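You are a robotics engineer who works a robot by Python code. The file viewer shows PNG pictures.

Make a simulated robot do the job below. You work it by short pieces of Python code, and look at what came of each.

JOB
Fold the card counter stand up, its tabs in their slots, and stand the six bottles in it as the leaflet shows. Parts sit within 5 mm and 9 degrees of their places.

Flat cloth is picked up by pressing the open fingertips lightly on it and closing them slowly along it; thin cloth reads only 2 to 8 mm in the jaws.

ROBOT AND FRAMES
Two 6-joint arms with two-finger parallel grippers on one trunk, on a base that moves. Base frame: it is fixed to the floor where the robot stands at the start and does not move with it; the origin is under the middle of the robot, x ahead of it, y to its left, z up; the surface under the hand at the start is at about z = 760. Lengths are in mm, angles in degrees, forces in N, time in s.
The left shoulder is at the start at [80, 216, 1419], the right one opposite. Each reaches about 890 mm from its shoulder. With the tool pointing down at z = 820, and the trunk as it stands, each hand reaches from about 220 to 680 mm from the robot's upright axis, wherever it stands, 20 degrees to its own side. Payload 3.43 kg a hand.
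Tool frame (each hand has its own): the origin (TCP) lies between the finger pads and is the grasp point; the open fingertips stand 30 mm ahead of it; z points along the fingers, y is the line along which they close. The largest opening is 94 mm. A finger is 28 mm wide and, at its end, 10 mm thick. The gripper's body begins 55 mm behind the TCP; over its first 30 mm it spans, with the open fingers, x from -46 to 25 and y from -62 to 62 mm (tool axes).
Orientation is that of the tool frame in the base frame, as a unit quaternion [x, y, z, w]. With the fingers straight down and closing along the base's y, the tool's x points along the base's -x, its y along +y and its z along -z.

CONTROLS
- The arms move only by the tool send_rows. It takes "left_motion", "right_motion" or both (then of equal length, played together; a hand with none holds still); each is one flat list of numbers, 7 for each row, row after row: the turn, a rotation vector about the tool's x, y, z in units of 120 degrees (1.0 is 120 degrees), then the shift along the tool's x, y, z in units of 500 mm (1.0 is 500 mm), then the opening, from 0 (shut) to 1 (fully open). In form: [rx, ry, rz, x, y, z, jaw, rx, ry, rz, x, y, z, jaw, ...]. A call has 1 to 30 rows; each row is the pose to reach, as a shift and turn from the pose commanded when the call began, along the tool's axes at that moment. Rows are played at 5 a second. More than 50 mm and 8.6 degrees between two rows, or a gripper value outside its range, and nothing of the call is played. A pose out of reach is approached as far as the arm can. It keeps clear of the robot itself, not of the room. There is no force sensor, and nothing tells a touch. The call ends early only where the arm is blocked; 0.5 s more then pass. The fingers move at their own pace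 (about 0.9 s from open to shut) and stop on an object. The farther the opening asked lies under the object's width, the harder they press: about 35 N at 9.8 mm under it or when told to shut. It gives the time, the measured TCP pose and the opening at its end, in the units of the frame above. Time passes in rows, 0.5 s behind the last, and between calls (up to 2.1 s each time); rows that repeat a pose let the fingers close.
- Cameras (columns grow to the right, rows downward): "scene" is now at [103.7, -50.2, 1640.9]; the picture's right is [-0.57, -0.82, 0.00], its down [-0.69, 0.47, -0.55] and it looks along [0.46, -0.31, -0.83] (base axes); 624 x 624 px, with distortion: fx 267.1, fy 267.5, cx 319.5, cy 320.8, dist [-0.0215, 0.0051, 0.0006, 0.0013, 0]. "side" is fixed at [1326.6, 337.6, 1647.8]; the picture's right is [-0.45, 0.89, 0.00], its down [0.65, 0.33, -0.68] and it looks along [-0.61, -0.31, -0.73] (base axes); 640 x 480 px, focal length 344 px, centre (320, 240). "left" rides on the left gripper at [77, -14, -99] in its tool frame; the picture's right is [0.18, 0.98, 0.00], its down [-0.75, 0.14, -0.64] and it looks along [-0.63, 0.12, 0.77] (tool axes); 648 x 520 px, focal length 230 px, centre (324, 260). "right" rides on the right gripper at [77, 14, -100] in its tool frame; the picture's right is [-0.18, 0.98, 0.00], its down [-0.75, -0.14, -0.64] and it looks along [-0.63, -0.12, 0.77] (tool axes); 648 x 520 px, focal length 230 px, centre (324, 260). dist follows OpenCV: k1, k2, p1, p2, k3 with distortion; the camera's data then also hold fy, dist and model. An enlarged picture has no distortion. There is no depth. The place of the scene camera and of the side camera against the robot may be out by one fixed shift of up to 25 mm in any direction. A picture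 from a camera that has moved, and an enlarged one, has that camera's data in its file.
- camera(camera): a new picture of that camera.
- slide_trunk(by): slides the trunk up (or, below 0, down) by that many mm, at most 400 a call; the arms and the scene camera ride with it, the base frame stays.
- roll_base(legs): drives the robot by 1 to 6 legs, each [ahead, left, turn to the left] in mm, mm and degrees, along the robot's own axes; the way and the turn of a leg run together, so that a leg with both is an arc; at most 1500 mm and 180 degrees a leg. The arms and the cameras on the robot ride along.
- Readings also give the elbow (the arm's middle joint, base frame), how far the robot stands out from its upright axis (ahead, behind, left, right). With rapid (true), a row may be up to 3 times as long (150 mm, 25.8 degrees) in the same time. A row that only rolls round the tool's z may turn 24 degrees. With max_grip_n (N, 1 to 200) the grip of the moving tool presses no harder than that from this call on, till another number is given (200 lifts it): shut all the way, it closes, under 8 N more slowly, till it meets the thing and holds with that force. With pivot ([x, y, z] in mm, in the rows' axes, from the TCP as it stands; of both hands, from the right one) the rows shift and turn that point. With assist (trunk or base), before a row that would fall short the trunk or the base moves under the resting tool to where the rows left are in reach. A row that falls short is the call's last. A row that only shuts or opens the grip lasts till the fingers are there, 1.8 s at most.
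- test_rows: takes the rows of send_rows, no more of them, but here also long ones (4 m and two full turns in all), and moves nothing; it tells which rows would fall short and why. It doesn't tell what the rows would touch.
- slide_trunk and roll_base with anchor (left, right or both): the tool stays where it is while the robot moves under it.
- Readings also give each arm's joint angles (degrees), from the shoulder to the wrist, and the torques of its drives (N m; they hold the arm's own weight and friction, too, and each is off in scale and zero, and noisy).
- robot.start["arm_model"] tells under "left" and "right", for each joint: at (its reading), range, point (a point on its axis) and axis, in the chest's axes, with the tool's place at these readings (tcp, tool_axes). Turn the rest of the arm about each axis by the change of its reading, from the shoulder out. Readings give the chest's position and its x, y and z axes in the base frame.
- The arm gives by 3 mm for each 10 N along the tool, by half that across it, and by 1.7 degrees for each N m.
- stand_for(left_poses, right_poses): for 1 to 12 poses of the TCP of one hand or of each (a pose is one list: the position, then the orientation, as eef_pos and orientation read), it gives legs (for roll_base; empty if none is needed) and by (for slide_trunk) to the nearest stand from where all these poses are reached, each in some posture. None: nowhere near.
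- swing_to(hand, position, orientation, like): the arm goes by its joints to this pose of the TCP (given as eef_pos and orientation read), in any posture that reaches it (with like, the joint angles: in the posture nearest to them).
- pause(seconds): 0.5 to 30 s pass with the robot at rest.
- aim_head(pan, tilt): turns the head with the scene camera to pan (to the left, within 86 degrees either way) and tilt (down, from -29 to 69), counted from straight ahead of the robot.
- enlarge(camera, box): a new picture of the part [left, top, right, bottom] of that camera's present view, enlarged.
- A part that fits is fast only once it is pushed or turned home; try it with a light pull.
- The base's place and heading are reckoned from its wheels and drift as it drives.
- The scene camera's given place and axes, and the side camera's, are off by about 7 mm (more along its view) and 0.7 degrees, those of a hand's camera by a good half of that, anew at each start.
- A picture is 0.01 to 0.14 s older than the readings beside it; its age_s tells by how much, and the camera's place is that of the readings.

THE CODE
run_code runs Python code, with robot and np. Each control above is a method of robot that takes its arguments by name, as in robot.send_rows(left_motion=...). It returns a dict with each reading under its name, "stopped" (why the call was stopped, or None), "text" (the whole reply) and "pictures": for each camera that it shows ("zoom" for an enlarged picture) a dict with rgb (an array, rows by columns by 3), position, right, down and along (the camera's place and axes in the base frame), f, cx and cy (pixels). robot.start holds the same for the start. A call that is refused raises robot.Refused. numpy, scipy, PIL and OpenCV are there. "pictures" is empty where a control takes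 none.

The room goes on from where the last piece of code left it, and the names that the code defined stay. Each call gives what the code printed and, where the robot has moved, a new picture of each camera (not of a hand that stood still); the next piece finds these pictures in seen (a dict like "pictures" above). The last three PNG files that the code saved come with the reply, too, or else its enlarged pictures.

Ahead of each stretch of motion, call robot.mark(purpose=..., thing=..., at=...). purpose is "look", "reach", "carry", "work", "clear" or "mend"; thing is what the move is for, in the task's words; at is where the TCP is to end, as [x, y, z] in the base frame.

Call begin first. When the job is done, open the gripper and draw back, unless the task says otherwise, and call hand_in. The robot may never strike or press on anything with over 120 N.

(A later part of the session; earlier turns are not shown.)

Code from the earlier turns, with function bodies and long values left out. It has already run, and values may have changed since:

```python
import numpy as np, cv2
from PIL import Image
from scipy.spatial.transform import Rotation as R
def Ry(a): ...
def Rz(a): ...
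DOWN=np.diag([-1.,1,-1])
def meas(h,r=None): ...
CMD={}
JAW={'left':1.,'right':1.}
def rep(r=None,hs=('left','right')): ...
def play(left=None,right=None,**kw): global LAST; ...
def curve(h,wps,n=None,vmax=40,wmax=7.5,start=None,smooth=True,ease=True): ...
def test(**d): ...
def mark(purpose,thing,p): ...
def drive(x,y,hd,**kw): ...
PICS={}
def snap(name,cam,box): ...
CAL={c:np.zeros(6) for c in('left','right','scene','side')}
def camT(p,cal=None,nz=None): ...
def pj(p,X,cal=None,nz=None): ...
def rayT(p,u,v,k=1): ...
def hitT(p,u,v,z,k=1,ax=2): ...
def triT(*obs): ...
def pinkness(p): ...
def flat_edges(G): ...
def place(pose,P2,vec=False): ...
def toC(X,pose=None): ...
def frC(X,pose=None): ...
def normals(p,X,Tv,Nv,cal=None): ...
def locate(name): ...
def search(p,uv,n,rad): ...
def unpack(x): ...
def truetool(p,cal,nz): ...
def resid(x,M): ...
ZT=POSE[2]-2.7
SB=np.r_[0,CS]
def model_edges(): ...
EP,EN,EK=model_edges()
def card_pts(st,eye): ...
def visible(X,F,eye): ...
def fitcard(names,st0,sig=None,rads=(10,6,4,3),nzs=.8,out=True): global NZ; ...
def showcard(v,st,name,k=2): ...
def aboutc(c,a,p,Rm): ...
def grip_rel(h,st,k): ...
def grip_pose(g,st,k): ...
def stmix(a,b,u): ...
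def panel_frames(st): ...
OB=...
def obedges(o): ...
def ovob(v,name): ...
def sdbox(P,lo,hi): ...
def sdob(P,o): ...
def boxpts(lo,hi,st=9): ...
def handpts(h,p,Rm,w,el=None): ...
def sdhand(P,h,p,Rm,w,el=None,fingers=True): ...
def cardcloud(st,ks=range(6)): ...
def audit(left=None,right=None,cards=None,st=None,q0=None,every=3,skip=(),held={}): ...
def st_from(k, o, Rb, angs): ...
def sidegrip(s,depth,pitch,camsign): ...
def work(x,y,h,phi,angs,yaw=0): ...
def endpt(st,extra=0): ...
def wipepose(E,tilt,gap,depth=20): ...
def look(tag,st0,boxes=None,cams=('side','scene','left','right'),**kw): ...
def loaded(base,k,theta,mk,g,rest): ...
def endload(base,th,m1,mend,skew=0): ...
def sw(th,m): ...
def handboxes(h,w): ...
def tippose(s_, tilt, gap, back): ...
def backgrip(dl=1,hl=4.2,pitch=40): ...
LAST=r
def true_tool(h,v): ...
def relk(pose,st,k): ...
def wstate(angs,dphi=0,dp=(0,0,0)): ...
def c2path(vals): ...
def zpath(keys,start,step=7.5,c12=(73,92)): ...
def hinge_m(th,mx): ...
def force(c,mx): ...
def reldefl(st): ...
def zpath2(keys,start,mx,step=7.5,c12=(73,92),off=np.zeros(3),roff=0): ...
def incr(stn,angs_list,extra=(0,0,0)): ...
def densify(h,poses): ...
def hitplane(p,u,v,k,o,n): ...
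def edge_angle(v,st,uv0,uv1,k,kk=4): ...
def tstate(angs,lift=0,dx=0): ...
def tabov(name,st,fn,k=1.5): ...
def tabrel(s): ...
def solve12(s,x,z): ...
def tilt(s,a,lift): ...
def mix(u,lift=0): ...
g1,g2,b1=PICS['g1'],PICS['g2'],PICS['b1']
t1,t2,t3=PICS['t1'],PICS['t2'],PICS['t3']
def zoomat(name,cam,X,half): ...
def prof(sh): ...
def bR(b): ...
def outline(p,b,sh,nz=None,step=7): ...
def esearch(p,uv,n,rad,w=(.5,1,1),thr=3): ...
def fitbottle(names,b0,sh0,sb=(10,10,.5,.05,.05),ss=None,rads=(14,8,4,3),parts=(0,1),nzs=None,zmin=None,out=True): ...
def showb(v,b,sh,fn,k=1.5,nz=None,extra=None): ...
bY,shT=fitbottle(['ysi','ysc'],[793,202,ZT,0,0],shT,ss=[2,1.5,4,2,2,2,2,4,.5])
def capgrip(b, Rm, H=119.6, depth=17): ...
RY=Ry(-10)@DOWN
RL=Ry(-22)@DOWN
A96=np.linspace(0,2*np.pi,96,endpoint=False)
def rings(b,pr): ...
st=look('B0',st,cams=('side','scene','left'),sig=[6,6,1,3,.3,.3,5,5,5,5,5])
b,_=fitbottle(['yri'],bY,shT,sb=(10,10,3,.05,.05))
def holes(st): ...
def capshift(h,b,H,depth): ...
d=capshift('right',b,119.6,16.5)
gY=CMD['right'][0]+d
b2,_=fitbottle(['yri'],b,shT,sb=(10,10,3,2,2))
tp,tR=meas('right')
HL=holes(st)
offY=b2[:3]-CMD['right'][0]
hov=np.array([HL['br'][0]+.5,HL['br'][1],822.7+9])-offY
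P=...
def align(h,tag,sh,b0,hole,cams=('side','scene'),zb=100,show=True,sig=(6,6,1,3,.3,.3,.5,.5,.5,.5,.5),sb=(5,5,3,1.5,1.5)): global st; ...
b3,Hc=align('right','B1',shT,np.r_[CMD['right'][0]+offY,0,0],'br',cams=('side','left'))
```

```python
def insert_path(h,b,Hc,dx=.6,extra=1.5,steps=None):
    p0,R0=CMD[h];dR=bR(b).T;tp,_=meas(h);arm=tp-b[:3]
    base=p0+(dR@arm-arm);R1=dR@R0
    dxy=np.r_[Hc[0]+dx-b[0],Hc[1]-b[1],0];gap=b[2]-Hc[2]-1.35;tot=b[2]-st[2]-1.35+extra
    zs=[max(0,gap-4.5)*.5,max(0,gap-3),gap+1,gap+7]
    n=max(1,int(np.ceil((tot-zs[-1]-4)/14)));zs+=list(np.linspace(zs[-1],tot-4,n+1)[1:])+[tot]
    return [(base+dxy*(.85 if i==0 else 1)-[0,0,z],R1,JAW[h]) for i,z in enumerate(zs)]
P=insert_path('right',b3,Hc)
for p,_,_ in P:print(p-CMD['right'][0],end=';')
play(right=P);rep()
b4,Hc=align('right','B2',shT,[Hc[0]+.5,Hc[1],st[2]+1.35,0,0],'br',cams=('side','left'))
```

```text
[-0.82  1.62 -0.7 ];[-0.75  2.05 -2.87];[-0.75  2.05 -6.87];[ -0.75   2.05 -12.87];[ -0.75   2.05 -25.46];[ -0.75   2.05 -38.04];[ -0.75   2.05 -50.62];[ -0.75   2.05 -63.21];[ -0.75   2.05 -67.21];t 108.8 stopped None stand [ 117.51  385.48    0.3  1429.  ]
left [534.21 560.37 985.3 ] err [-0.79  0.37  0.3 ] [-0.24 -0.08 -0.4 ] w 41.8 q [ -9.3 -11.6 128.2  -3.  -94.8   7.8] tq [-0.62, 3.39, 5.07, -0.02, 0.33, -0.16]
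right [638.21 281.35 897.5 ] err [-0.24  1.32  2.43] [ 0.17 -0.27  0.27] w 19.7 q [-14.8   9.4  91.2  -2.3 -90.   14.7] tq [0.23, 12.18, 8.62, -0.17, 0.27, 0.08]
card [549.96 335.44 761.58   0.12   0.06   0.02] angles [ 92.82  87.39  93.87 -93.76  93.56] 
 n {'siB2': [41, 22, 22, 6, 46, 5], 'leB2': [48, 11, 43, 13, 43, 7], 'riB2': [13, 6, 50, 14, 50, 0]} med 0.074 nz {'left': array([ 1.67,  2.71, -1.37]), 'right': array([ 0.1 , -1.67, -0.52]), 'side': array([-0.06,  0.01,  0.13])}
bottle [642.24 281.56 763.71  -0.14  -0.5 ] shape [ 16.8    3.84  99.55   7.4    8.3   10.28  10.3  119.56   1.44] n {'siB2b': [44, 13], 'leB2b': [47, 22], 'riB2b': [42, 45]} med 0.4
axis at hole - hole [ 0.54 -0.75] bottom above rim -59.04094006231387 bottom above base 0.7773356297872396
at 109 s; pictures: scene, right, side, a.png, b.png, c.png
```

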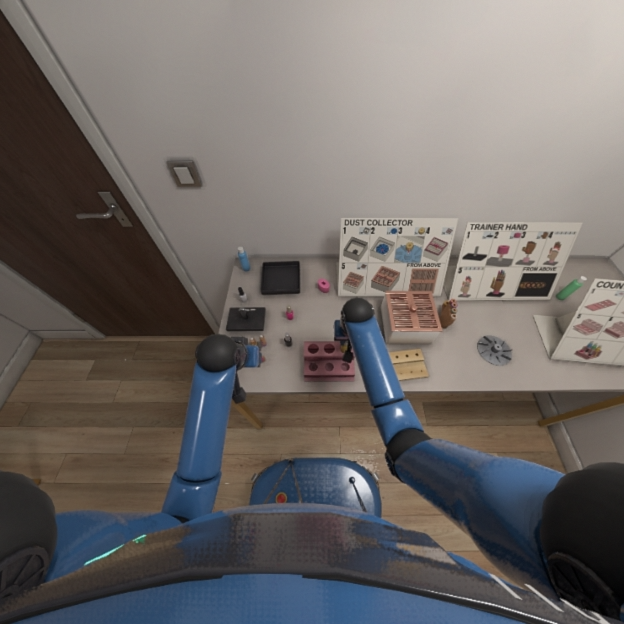

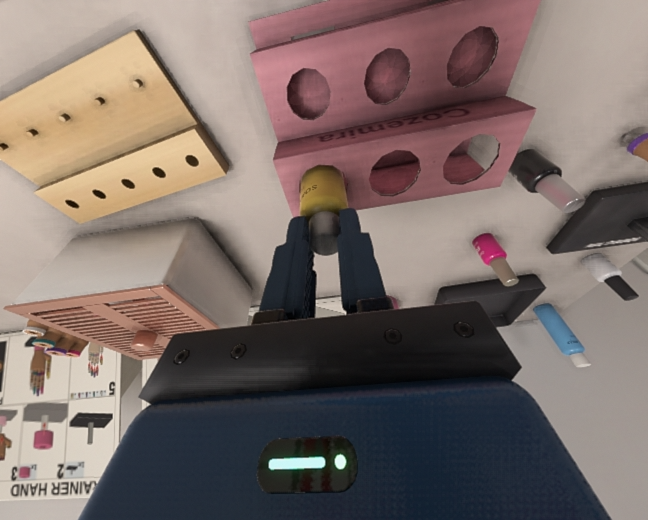

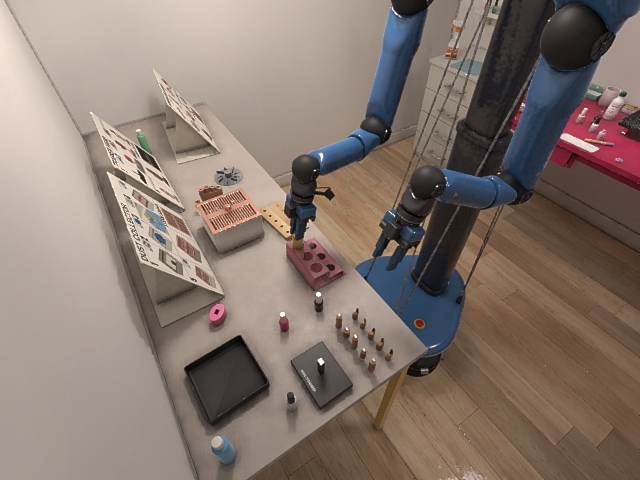

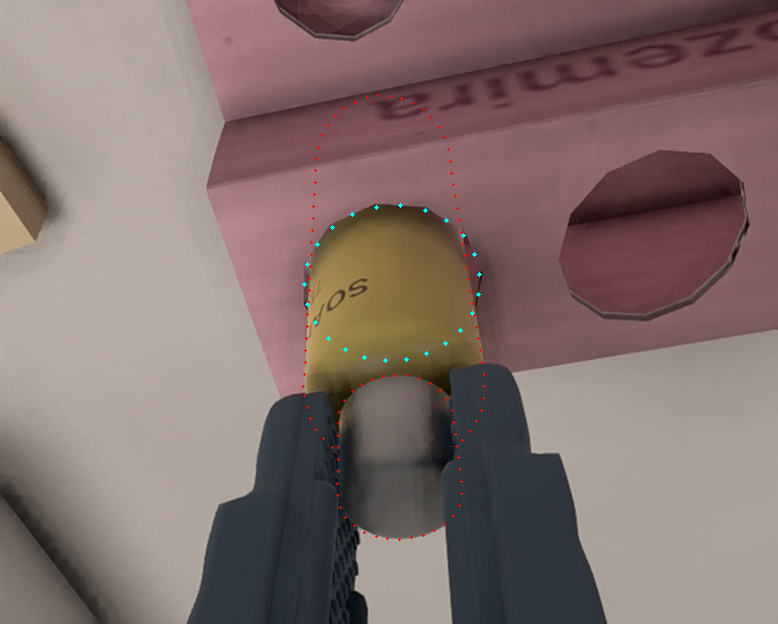

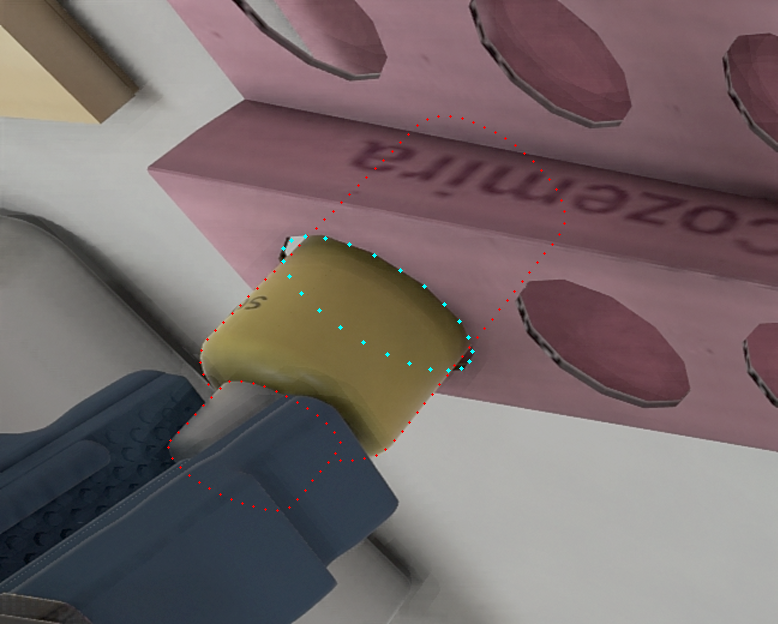

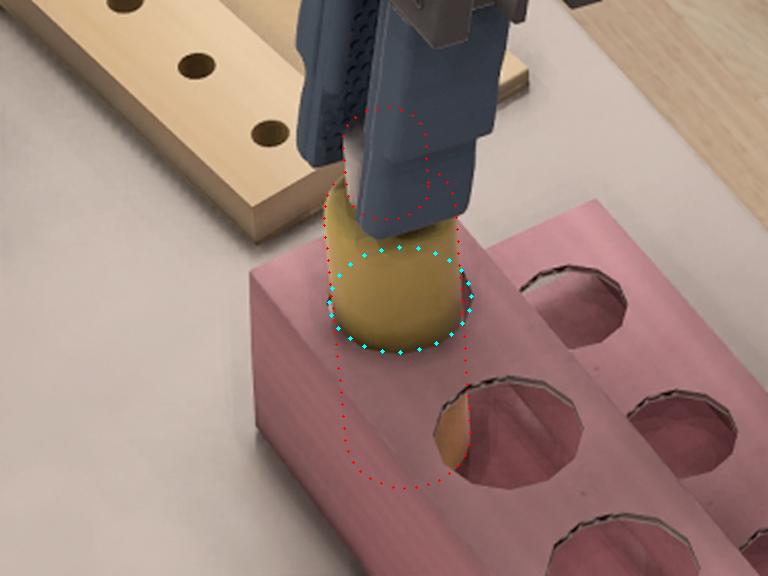

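```python
_sdob=sdob if '_sdob' not in globals() else _sdob
def sdob(P,o):
    if o[0]=='q':
        A,B,C=[np.array(v,float) for v in o[1:4]];u=B-A;lu=np.linalg.norm(u);u/=lu;v=C-A;v=v-u*(v@u);lv=np.linalg.norm(v);v/=lv
        return sdbox((P-A)@np.c_[u,v,np.cross(u,v)],(0,0,-2),(lu,lv,2))
    if o[0]=='p': return np.min(np.linalg.norm(P[:,None]-o[1][None],axis=2),1)
    return _sdob(P,o)
OB['yellow']=('c',642,281.6,17,123)
OB['cleaf']=('q',(630,-452,762),(585,-872,762),(772,-467,1032))
OB['tleaf']=('q',(887.3,-153,762),(891.7,-579,762),(1034,-151,1023))
OB['dleaf']=('q',(905,300,762),(905,-130,762),(1050,300,1023))
# strut of the counter leaflet: triangle behind the sheet
for x in (760,775,790):print(hitT(g2,375,180,x,ax=0),hitT(g2,376,320,ZT+2),hitT(t1,397,405,ZT+2))
tri=[np.array([640,-525,762.]),np.array([790,-541,762.]),np.array([752,-537,1000.])]
OB['strut']=('p',np.array([tri[0]*(1-a-b_)+tri[1]*a+tri[2]*b_ for a in np.linspace(0,1,16) for b_ in np.linspace(0,1,24) if a+b_<=1.001]))
SG=(290,-90,0.3,1429.)
RG=Rz(-45)@Ry(-10)@DOWN
gG=capgrip([905,-624],RG,depth=16.5)
way=np.array([790,-340,1030.])
RW=Rz(-25)@Ry(-18)@DOWN
PG=curve('right',[(np.array([868,-500,1020.]),Rz(-40)@Ry(-13)@DOWN,.48),(gG-80*RG[:,2],RG,.48),(gG-35*RG[:,2],RG,.48),(gG,RG,.42)],start=(way,RW,.48),vmax=32)
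lp=(np.array([707,85,985.]),RL,.45)
audit([lp],[(way,RW,.48)]+PG,None,st=SG,every=1,skip=('green',));
```

```text
[ 760.   -440.43  996.66] [ 796.84 -557.03  762.81] [ 806.54 -560.18  762.81]
[ 775.   -345.21 1040.76] [ 796.84 -557.03  762.81] [ 806.54 -560.18  762.81]
[ 790.   -249.99 1084.85] [ 796.84 -557.03  762.81] [ 806.54 -560.18  762.81]
 0 | l q[-9, -12, 128, -3, -95, 8] e0 dust 79 | r q[2, 7, 118, -8, -108, 20] e0 cleaf 86 | hh 289
 1 | l q[-9, -12, 128, -3, -95, 8] e0 dust 79 | r q[4, 9, 116, -7, -108, 20] e0 cleaf 74 | hh 301
 2 | l q[-9, -12, 128, -3, -95, 8] e0 dust 79 | r q[7, 11, 112, -6, -108, 19] e0 cleaf 58 | hh 319
 3 | l q[-9, -12, 128, -3, -95, 8] e0 dust 79 | r q[10, 14, 108, -6, -107, 19] e0 cleaf 43 | hh 332
 4 | l q[-9, -12, 128, -3, -95, 8] e0 dust 79 | r q[13, 17, 103, -5, -106, 19] e0 cleaf 34 | hh 339
 5 | l q[-9, -12, 128, -3, -95, 8] e0 dust 79 | r q[15, 20, 99, -5, -105, 19] e0 cleaf 40 | hh 347
 6 | l q[-9, -12, 128, -3, -95, 8] e0 dust 79 | r q[18, 23, 94, -5, -104, 19] e0 cleaf 49 | hh 356
 7 | l q[-9, -12, 128, -3, -95, 8] e0 dust 79 | r q[20, 26, 89, -5, -103, 19] e0 cleaf 54 | hh 365
 8 | l q[-9, -12, 128, -3, -95, 8] e0 dust 79 | r q[23, 28, 84, -4, -101, 17] e0 cleaf 54 | hh 378
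 9 | l q[-9, -12, 128, -3, -95, 8] e0 dust 79 | r q[26, 31, 77, -3, -97, 16] e0 cleaf 49 | hh 391
10 | l q[-9, -12, 128, -3, -95, 8] e0 dust 79 | r q[28, 34, 70, -3, -94, 15] e0 cleaf 45 | hh 404
11 | l q[-9, -12, 128, -3, -95, 8] e0 dust 79 | r q[30, 37, 62, -3, -90, 15] e0 cleaf 44 | hh 414
12 | l q[-9, -12, 128, -3, -95, 8] e0 dust 79 | r q[30, 38, 56, -3, -85, 15] e0 cleaf 43 | hh 417
13 | l q[-9, -12, 128, -3, -95, 8] e0 dust 79 | r q[30, 40, 48, -3, -78, 16] e0 tleaf 38 | hh 421
14 | l q[-9, -12, 128, -3, -95, 8] e0 dust 79 | r q[30, 42, 39, -3, -72, 16] e0 tleaf 31 | hh 427
15 | l q[-9, -12, 128, -3, -95, 8] e0 dust 79 | r q[30, 44, 34, -3, -69, 16] e0 tleaf 28 | hh 430
at 109 s; pictures: none, as the robot has not moved
```

```python
tri=[np.array([640,-545,762.]),np.array([803,-559,762.]),np.array([748,-553,1000.])]
OB['strut']=('p',np.array([tri[0]*(1-a-b_)+tri[1]*a+tri[2]*b_ for a in np.linspace(0,1,16) for b_ in np.linspace(0,1,24) if a+b_<=1.001]))
p0,R0=CMD['right'];p1=p0+[0,.3,-1.5]
mark('carry','yellow bottle',p1)
play(right=[(p1,R0,0.)])
trav=np.array([612,150,1030.])
mark('clear','yellow bottle',trav)
play(right=[(p1,R0,.42)]);print(LAST['right_gripper_width'])
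P=curve('right',[(p1+[-2,0,32],R0,.45),(p1+[-12,-35,90],Rz(-8)@Ry(-13)@DOWN,.48),(trav,RW,.48)],vmax=36)
audit(None,P,None,every=2,skip=('yellow',))
play(right=P);rep()
st=look('B3',st,cams=('side','scene','left'),sig=(6,6,1,3,.3,.3,1,1,1,1,1))
zoomat('ysi','side',[642,281,ZT+80],30);zoomat('ysc','scene',[642,281,ZT+80],30);zoomat('yle','left',[642,281,ZT+80],50)
bYf,_=fitbottle(['ysi','ysc','yle'],[642,281.6,st[2]+1.35,0,0],shT,sb=(3,3,2,1,1),nzs={'ysi':NZ['siB3'],'ysc':NZ['scB3'],'yle':NZ['leB3']},rads=(8,5,3))
print(bYf[:2]-holes(st)['br'][:2]);showb('ysi',bYf,shT,'a.png',1.2,NZ['siB3'])
```

```text
39.7
 0 | l q[-9, -11, 128, -3, -95, 8] e0 nails 167 | r q[-15, 10, 93, -2, -93, 15] e0 wood 115 | hh 190
 2 | l q[-9, -11, 128, -3, -95, 8] e0 nails 167 | r q[-13, 9, 104, -4, -102, 18] e0 dust 124 | hh 202
 4 | l q[-9, -11, 128, -3, -95, 8] e0 nails 167 | r q[-9, 7, 113, -6, -107, 21] e0 dust 128 | hh 231
 6 | l q[-9, -11, 128, -3, -95, 8] e0 nails 167 | r q[-2, 6, 118, -8, -109, 22] e0 dust 142 | hh 266
 7 | l q[-9, -11, 128, -3, -95, 8] e0 nails 167 | r q[-1, 6, 119, -8, -109, 22] e0 dust 142 | hh 275
t 112.3 stopped None stand [ 117.36  385.74    0.3  1429.  ]
left [534.11 560.54 985.4 ] err [-0.89  0.54  0.4 ] [-0.24 -0.08 -0.4 ] w 41.8 q [ -9.3 -11.6 128.2  -3.  -94.8   7.8] tq [0.01, 2.89, 4.95, -0.16, 0.32, -0.06]
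right [ 611.71  151.19 1031.9 ] err [-0.29  1.19  1.9 ] [-0.02 -0.29  0.1 ] w 44.6 q [  -0.9    6.   119.8   -8.3 -108.9   22.2] tq [-0.25, 10.28, 6.74, -0.11, 0.16, 0.05]
card [550.11 335.33 761.27   0.12   0.     0.06] angles [ 92.85  87.3   93.97 -93.82  93.57] 
 n {'siB3': [44, 20, 38, 5, 46, 5], 'scB3': [22, 0, 36, 13, 34, 8], 'leB3': [47, 11, 47, 13, 48, 8]} med 0.074 nz {'left': array([ 2.06,  2.28, -1.72]), 'scene': array([-0.3 , -0.07,  0.22]), 'side': array([-0.  , -0.02,  0.04])}
bottle [642.75 281.41 762.67  -0.24  -0.27] shape [ 16.8    3.84  99.55   7.4    8.3   10.28  10.3  119.56   1.44] n {'ysi': [42, 30], 'ysc': [41, 37], 'yle': [64, 73]} med 0.43
[ 1.   -0.24]
at 112 s; pictures: scene, right, side, a.png
```

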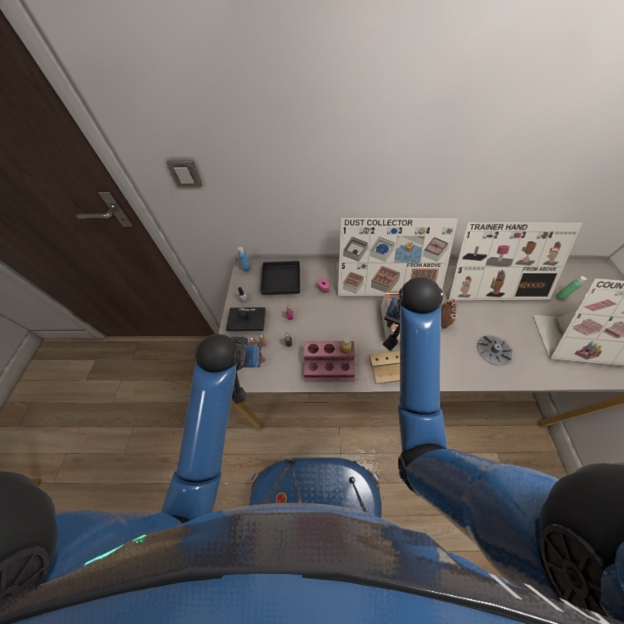

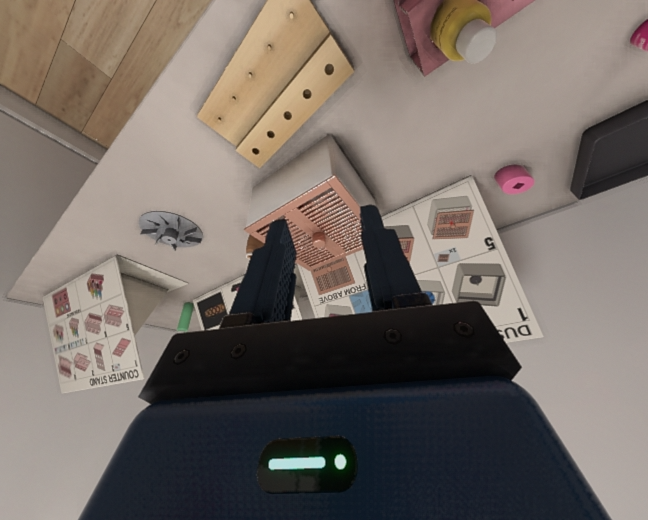

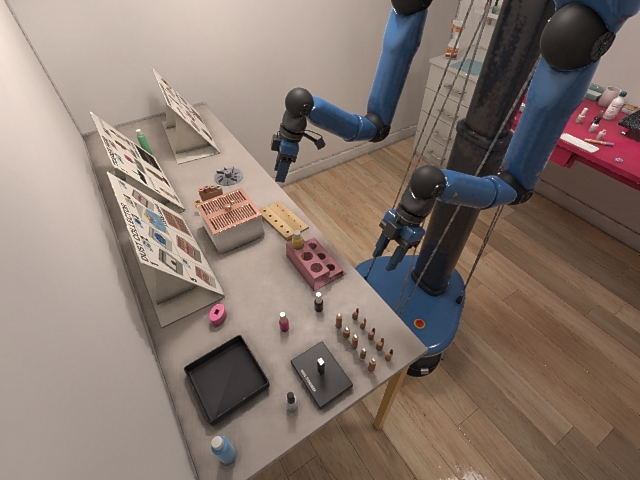

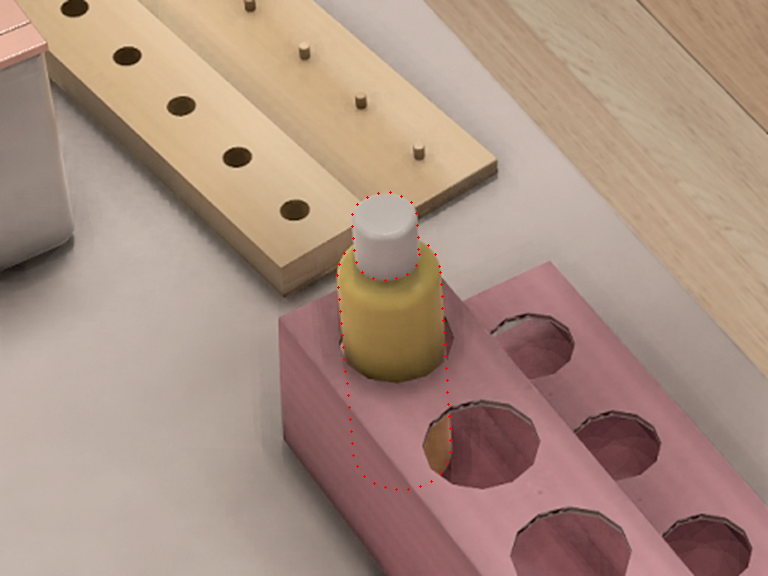

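```python
B={}
for nm,xy in(('blue',(1060,686)),('green',(905,-624))):
    zoomat(nm+'si','side',[*xy,ZT+60],36);zoomat(nm+'sc','scene',[*xy,ZT+60],30)
    B[nm],_=fitbottle([nm+'si',nm+'sc'],[*xy,ZT,0,0],shT,sb=(15,15,2,.05,.05),ss=[.5,.5,1,.5,.5,.5,.5,1,.2],rads=(30,16,8,4,3))
ims=[]
for nm,xy in(('pink',(806,481)),('black',(691,481)),('white',(889,672))):
    zoomat(nm+'si','side',[*xy,ZT+36],22);zoomat(nm+'sc','scene',[*xy,ZT+36],22)
    ims.append(np.concatenate([PICS[nm+'si']['rgb'][:,160:480],cv2.resize(PICS[nm+'sc']['rgb'],(480,480))[:,80:400]],0))
Image.fromarray(np.clip(255*(np.concatenate(ims,1)/255.)**.75,0,255).astype('u1')).save('a.png')
showb('bluesi',B['blue'],shT,'b.png',1);showb('greensc',B['green'],shT,'c.png',1)
```

```text
bottle [1059.19  686.39  760.95    0.02   -0.02] shape [ 16.83   3.75  99.8    7.5    8.43  10.31  10.38 119.42   1.46] n {'bluesi': [65, 40], 'bluesc': [71, 31]} med 0.12
bottle [ 905.24 -624.53  761.72    0.01    0.01] shape [ 16.73   3.74  99.37   7.94   8.53  10.26  10.23 119.44   1.45] n {'greensi': [44, 20], 'greensc': [94, 40]} med 0.13
at 112 s; pictures: a.png, b.png, c.png
```

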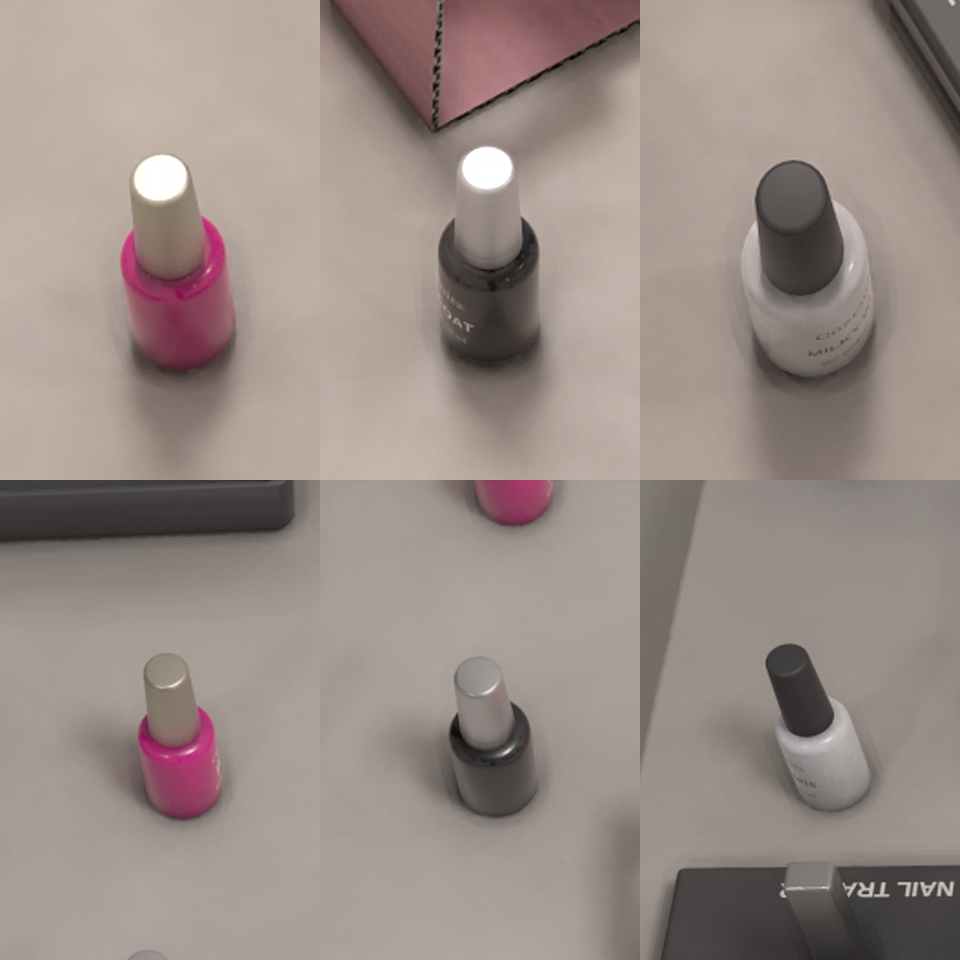

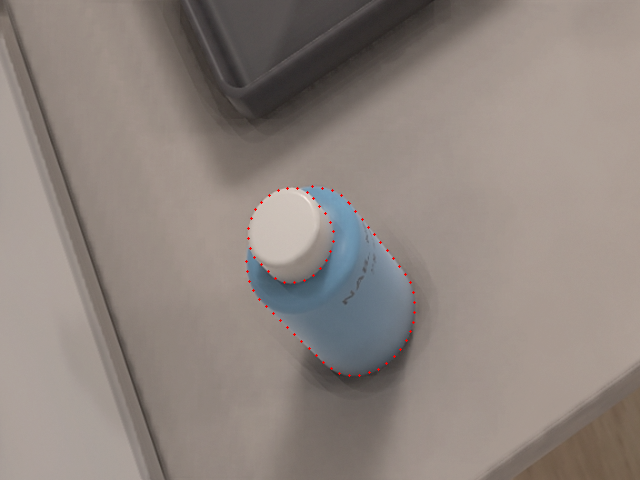

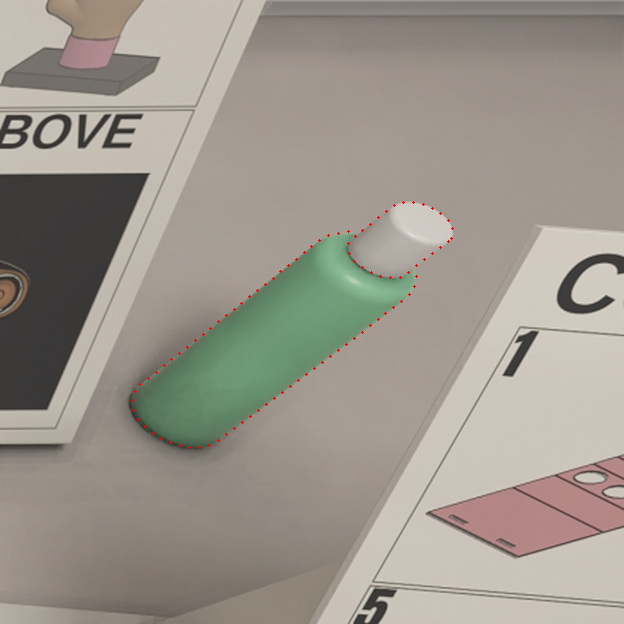

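```python
shS=[13.3,2.5,40,4,4,9,7.5,73,1.5]
B['pink'],shS=fitbottle(['pinksi','pinksc'],[806,478,ZT,0,0],shS,sb=(10,10,.5,.05,.05),ss=[1.5,1,3,1.5,1.5,1.5,1.5,3,.5],rads=(26,14,8,4,3))
for nm,xy in(('black',(691,478)),('white',(889,669))):
    B[nm],_=fitbottle([nm+'si',nm+'sc'],[*xy,ZT,0,0],shS,sb=(10,10,.5,.05,.05),ss=[.5,.3,1,.5,.5,.5,.5,1,.2],rads=(26,14,8,4,3))
showb('pinksi',B['pink'],shS,'a.png',1.2);showb('whitesi',B['white'],shS,'b.png',1.2)
for nm in B: OB[nm]=('c',B[nm][0],B[nm][1],17 if nm in('blue','green') else 13.5,120 if nm in('blue','green') else 74)
OB.pop('blackcap',None)
import copy
W0=dict(OB=copy.deepcopy(OB),B=copy.deepcopy(B),st=st.copy(),side=CAL['side'].copy())
mark('reach','green bottle',capgrip(B['green'],RG))
r=drive(293,-108,0.3);rep();print(r['stopped'])
```

```text
bottle [806.24 481.05 760.8    0.18   0.05] shape [13.29  2.18 40.34  4.35  5.94  8.81  7.31 73.95  1.52] n {'pinksi': [52, 45], 'pinksc': [49, 46]} med 0.31
bottle [691.62 480.43 759.94   0.49  -0.01] shape [13.14  2.06 41.03  4.34  5.96  8.7   7.62 73.87  1.53] n {'blacksi': [33, 40], 'blacksc': [41, 43]} med 0.46
bottle [890.65 672.26 760.88   0.    -0.  ] shape [13.36  2.33 40.13  4.3   5.46  8.84  7.53 73.83  1.51] n {'whitesi': [48, 52], 'whitesc': [44, 47]} med 0.2
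t 115.9 stopped None stand [ 291.35 -116.91   -0.3  1428.6 ]
left [709.23  52.42 985.3 ] err [0. 0. 0.] [0. 0. 0.] w 41.8 q [ -9.4 -11.6 128.3  -3.  -94.9   7.8] tq [-0.27, 3.25, 4.81, -0.19, 0.26, -0.04]
right [ 782.46 -354.64 1031.1 ] err [0. 0. 0.] [0. 0. 0.] w 44.6 q [  -0.9    6.   119.7   -8.4 -108.9   22.2] tq [0.73, 10.22, 7.65, -0.06, 0.33, 0.03]
None
at 116 s; pictures: scene, right, left, side, a.png, b.png
```

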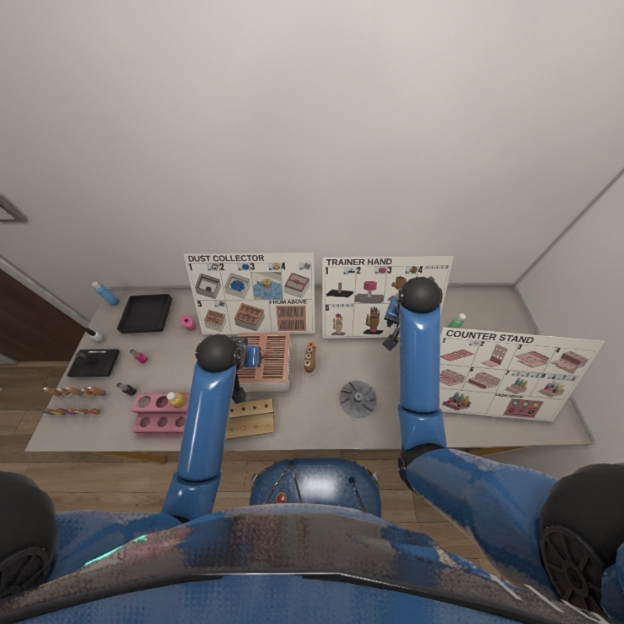

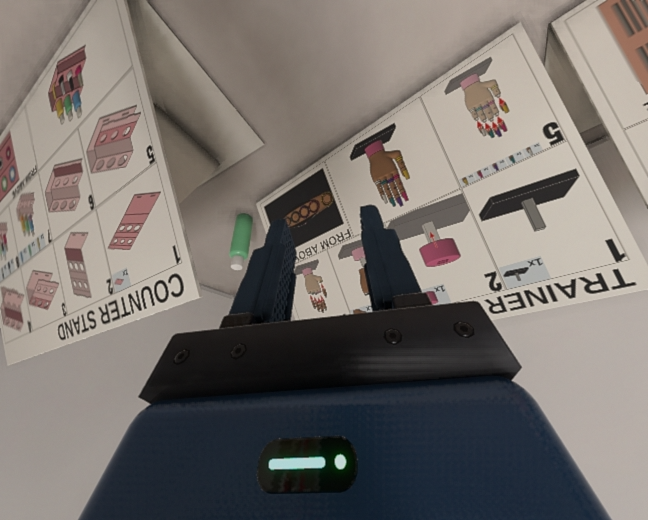

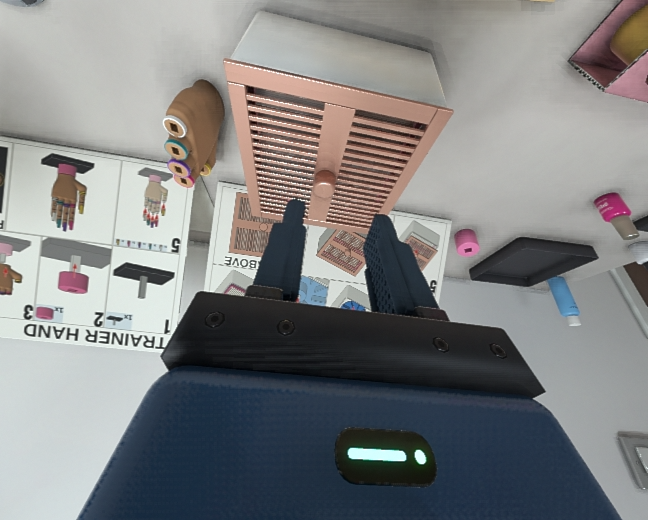

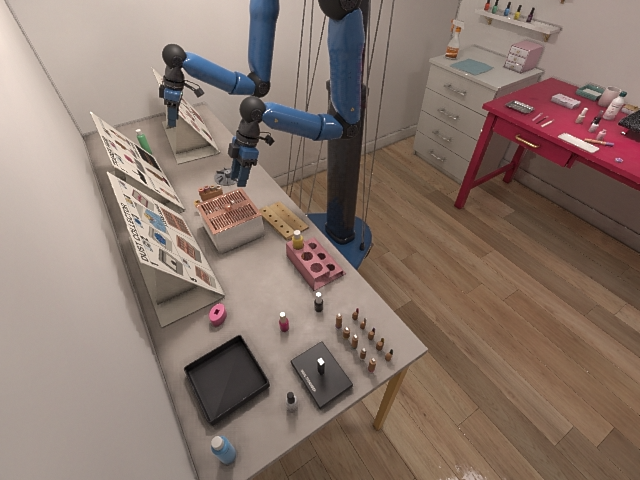

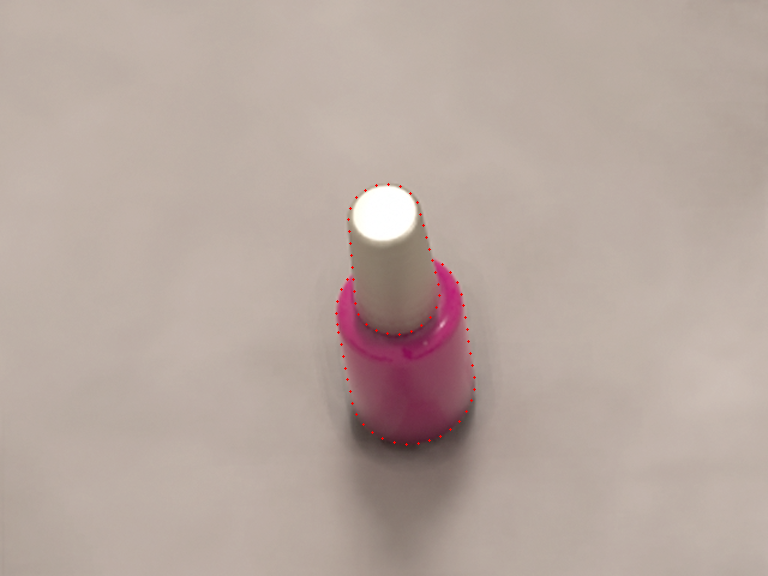

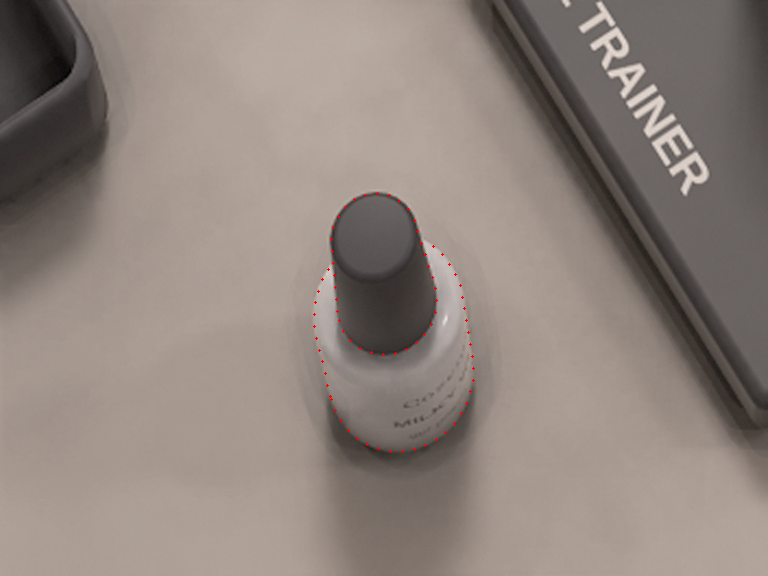

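```python
def se2(A,Bn):
    A=np.array(A)[:,:2];Bn=np.array(Bn)[:,:2];a=A-A.mean(0);b=Bn-Bn.mean(0)
    th=np.degrees(np.arctan2((a[:,0]*b[:,1]-a[:,1]*b[:,0]).sum(),(a*b).sum()));t=Bn.mean(0)-Rz(th)[:2,:2]@A.mean(0)
    print('th',th,'res',(A@Rz(th)[:2,:2].T+t-Bn).round(1).tolist());return th,np.r_[t,0]
def reloc(th,t):
    """map the world as measured at the first stand into the present odometry frame"""
    global st
    M=Rz(th);f=lambda p:M@np.array(p,float)+t
    for k,o in W0['OB'].items():
        if o[0]=='c': OB[k]=('c',*f([o[1],o[2],0])[:2],*o[3:])
        elif o[0]=='b':
            c=np.array([(o[1]+o[2])/2,(o[3]+o[4])/2,0]);d=f(c)-c;OB[k]=('b',o[1]+d[0],o[2]+d[0],o[3]+d[1],o[4]+d[1],o[5])
        elif o[0]=='q': OB[k]=('q',*[f(v) for v in o[1:]])
        else: OB[k]=('p',o[1]@M.T+t)
    for k,b in W0['B'].items(): B[k]=np.r_[f(b[:3]),0,0]
    st=W0['st'].copy();st[:3]=f(st[:3]);st[3]+=th
    p=dict(robot.camera(camera='side')['pictures']['side']);p['cam']='side'
    o,Rc=camT(p,W0['side']);o0,R0=camT(p,np.zeros(6))
    CAL['side']=np.r_[R0.T@(f(o)-o0),R.from_matrix(R0.T@M@Rc).as_rotvec(degrees=True)]
zoomat('gri','right',[905,-624,ZT+60],50);zoomat('gsc','scene',[905,-624,ZT+100],26)
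zoomat('bsc','scene',[*B['blue'][:2],ZT+60],28);zoomat('psc','scene',[*B['pink'][:2],ZT+36],22)
showb('gri',B['green'],shT,'a.png',1);showb('bsc',B['blue'],shT,'b.png',1)
snap('lf','scene',[435,325,605,425]);Image.fromarray(PICS['lf']['rgb']).resize((1248,1248)).crop((0,240,1248,1000)).save('c.png')
```

```text
at 116 s; pictures: a.png, b.png, c.png
```

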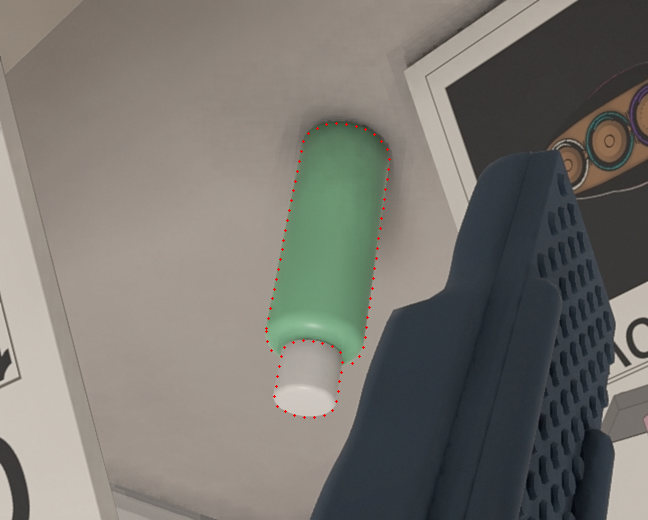

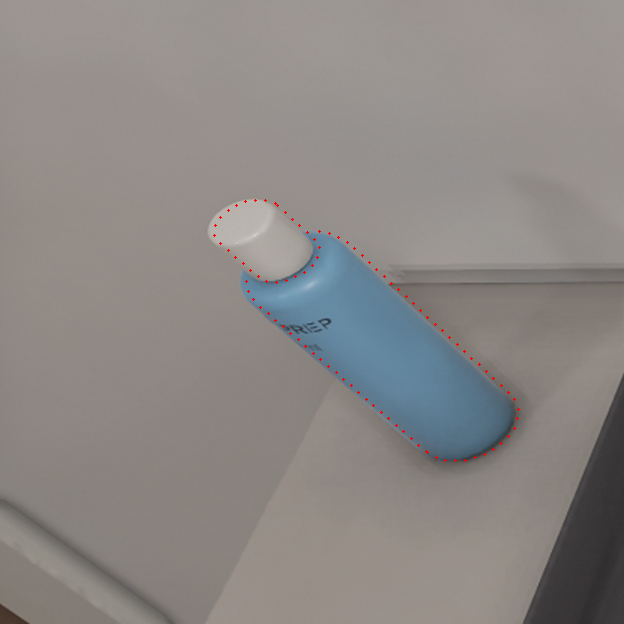

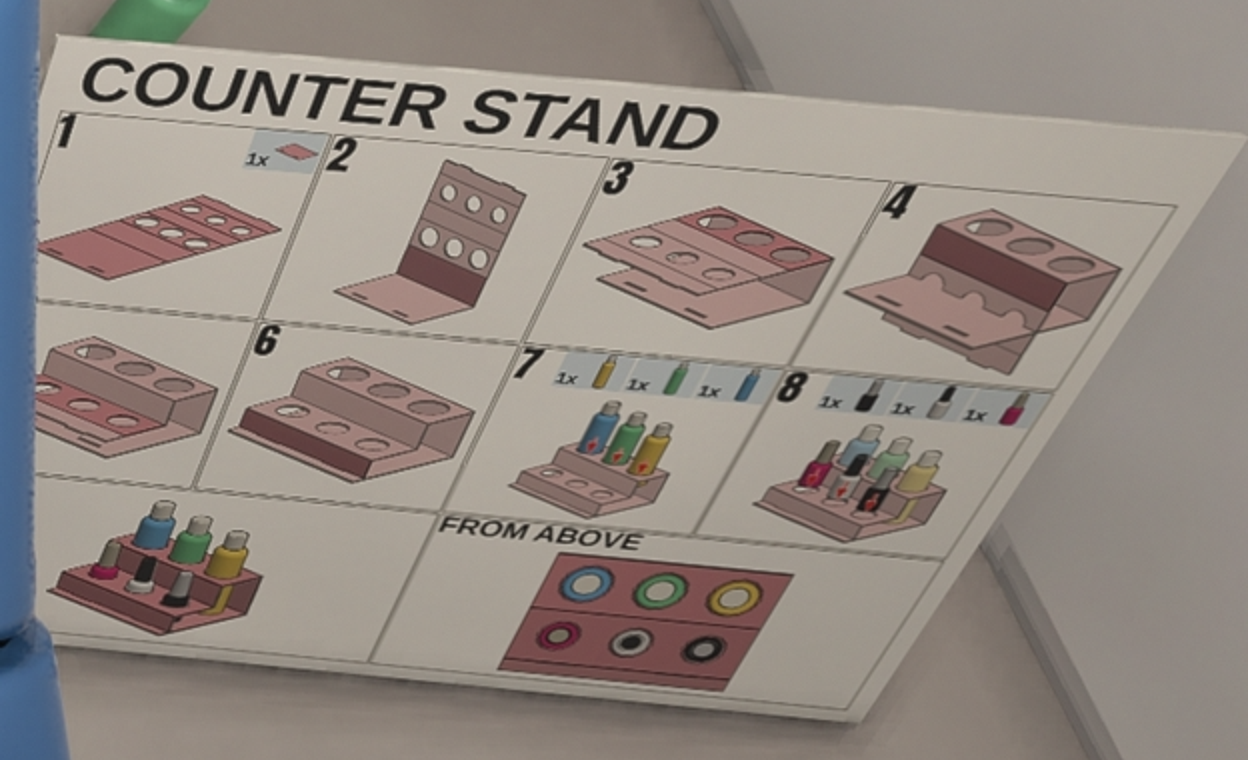

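```python
bg,_=fitbottle(['gri','gsc'],B['green'],shT,sb=(10,10,1,.05,.05))
bb,_=fitbottle(['bsc'],B['blue'],shT,sb=(10,10,.2,.05,.05));bp,_=fitbottle(['psc'],B['pink'],shS,sb=(10,10,.2,.05,.05))
th,t=se2([W0['B'][k] for k in('green','blue','pink')],[bg,bb,bp]);reloc(th,t);print(t)
gG=capgrip(bg,RG,depth=16.5)
preG=gG-35*RG[:,2]
PG=curve('right',[(np.array([862,-470,1025.]),Rz(-38)@Ry(-14)@DOWN,.48),(gG-85*RG[:,2]+[0,8,0],RG,.48),(preG,RG,.48)],vmax=32)
print(test(right=PG)[:100])
audit(None,PG+[(gG,RG,.42)],None,every=1,skip=('green',));
```

```text
bottle [ 904.07 -623.13  762.46   -0.46    0.56] shape [ 16.8    3.84  99.55   7.4    8.3   10.28  10.3  119.56   1.44] n {'gri': [79, 34], 'gsc': [51, 40]} med 0.3
bottle [1059.41  688.68  760.97    0.09   -0.01] shape [ 16.8    3.84  99.55   7.4    8.3   10.28  10.3  119.56   1.44] n {'bsc': [96, 38]} med 0.11
bottle [806.14 483.88 760.83   0.19   0.06] shape [13.29  2.18 40.34  4.35  5.94  8.81  7.31 73.95  1.52] n {'psc': [61, 58]} med 0.36
th -0.059805460368454806 res [[-0.0, 0.8], [-0.0, -0.3], [0.1, -0.5]]
[-0.54  3.14  0.  ]
every row is in reach
 0 | l q[-9, -12, 128, -3, -95, 8] e0 dust 79 | r q[1, 8, 117, -8, -109, 22] e0 cleaf 59 | hh 281
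 1 | l q[-9, -12, 128, -3, -95, 8] e0 dust 79 | r q[4, 11, 112, -7, -108, 22] e0 cleaf 47 | hh 301
 2 | l q[-9, -12, 128, -3, -95, 8] e0 dust 79 | r q[7, 15, 107, -7, -107, 22] e0 cleaf 36 | hh 319
 3 | l q[-9, -12, 128, -3, -95, 8] e0 dust 79 | r q[9, 18, 103, -6, -107, 22] e0 cleaf 37 | hh 330
 4 | l q[-9, -12, 128, -3, -95, 8] e0 dust 79 | r q[12, 21, 98, -6, -106, 22] e0 cleaf 49 | hh 338
 5 | l q[-9, -12, 128, -3, -95, 8] e0 dust 79 | r q[15, 23, 94, -6, -105, 22] e0 cleaf 54 | hh 347
 6 | l q[-9, -12, 128, -3, -95, 8] e0 dust 79 | r q[18, 26, 89, -5, -103, 20] e0 cleaf 58 | hh 358
 7 | l q[-9, -12, 128, -3, -95, 8] e0 dust 79 | r q[21, 28, 83, -4, -100, 19] e0 cleaf 50 | hh 371
 8 | l q[-9, -12, 128, -3, -95, 8] e0 dust 79 | r q[24, 31, 76, -4, -97, 18] e0 cleaf 46 | hh 382
 9 | l q[-9, -12, 128, -3, -95, 8] e0 dust 79 | r q[26, 33, 70, -3, -94, 18] e0 cleaf 45 | hh 392
10 | l q[-9, -12, 128, -3, -95, 8] e0 dust 79 | r q[26, 35, 64, -3, -89, 18] e0 cleaf 44 | hh 397
11 | l q[-9, -12, 128, -3, -95, 8] e0 dust 79 | r q[27, 36, 58, -3, -84, 18] e0 cleaf 44 | hh 400
12 | l q[-9, -12, 128, -3, -95, 8] e0 dust 79 | r q[27, 36, 55, -3, -82, 18] e0 tleaf 40 | hh 402
13 | l q[-9, -12, 128, -3, -95, 8] e0 dust 79 | r q[27, 39, 43, -3, -73, 18] e0 tleaf 29 | hh 408
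at 116 s; pictures: scene, side
```

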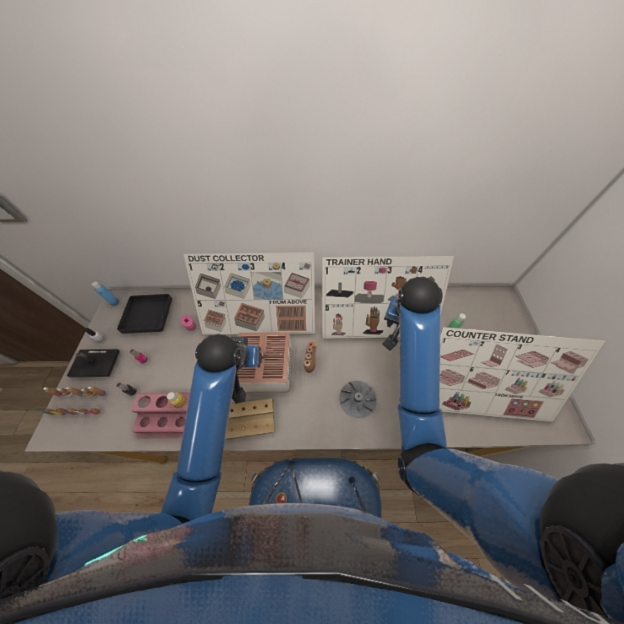

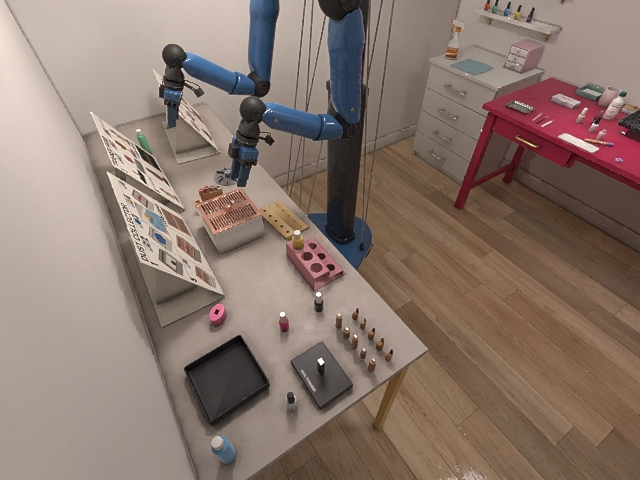

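```python
mark('reach','green bottle',gG)
play(right=PG);rep()
zoomat('gri','right',[*bg[:2],ZT+75],75)
b,_=fitbottle(['gri'],np.r_[bg[:3],0,0],shT,sb=(10,10,3,.05,.05));showb('gri',b,shT,'a.png',1.2)
tp,tR=meas('right');print('cap in tool',tR.T@(b[:3]+[0,0,110]-tp))
```

```text
t 119.0 stopped None stand [ 291.91 -115.3    -0.3  1428.8 ]
left [707.88  54.52 984.9 ] err [-1.36  2.1  -0.4 ] [-0.13 -0.03  0.09] w 41.8 q [ -9.4 -11.6 128.3  -3.  -94.9   7.8] tq [-0.74, 2.92, 4.48, -0.15, 0.33, -0.04]
right [ 896.02 -612.83  930.8 ] err [-0.07  2.32  2.87] [-0.09 -0.12 -0.06] w 44.6 q [ 27.   35.8  56.6  -2.9 -82.7  17.8] tq [0.54, 20.38, 7.73, -0.09, 0.28, 0.03]
bottle [ 903.31 -624.4   761.59    0.02    0.07] shape [ 16.8    3.84  99.55   7.4    8.3   10.28  10.3  119.56   1.44] n {'gri': [90, 53]} med 0.21
cap in tool [-2.7  -3.03 60.63]
at 119 s; pictures: scene, right, side, a.png
```

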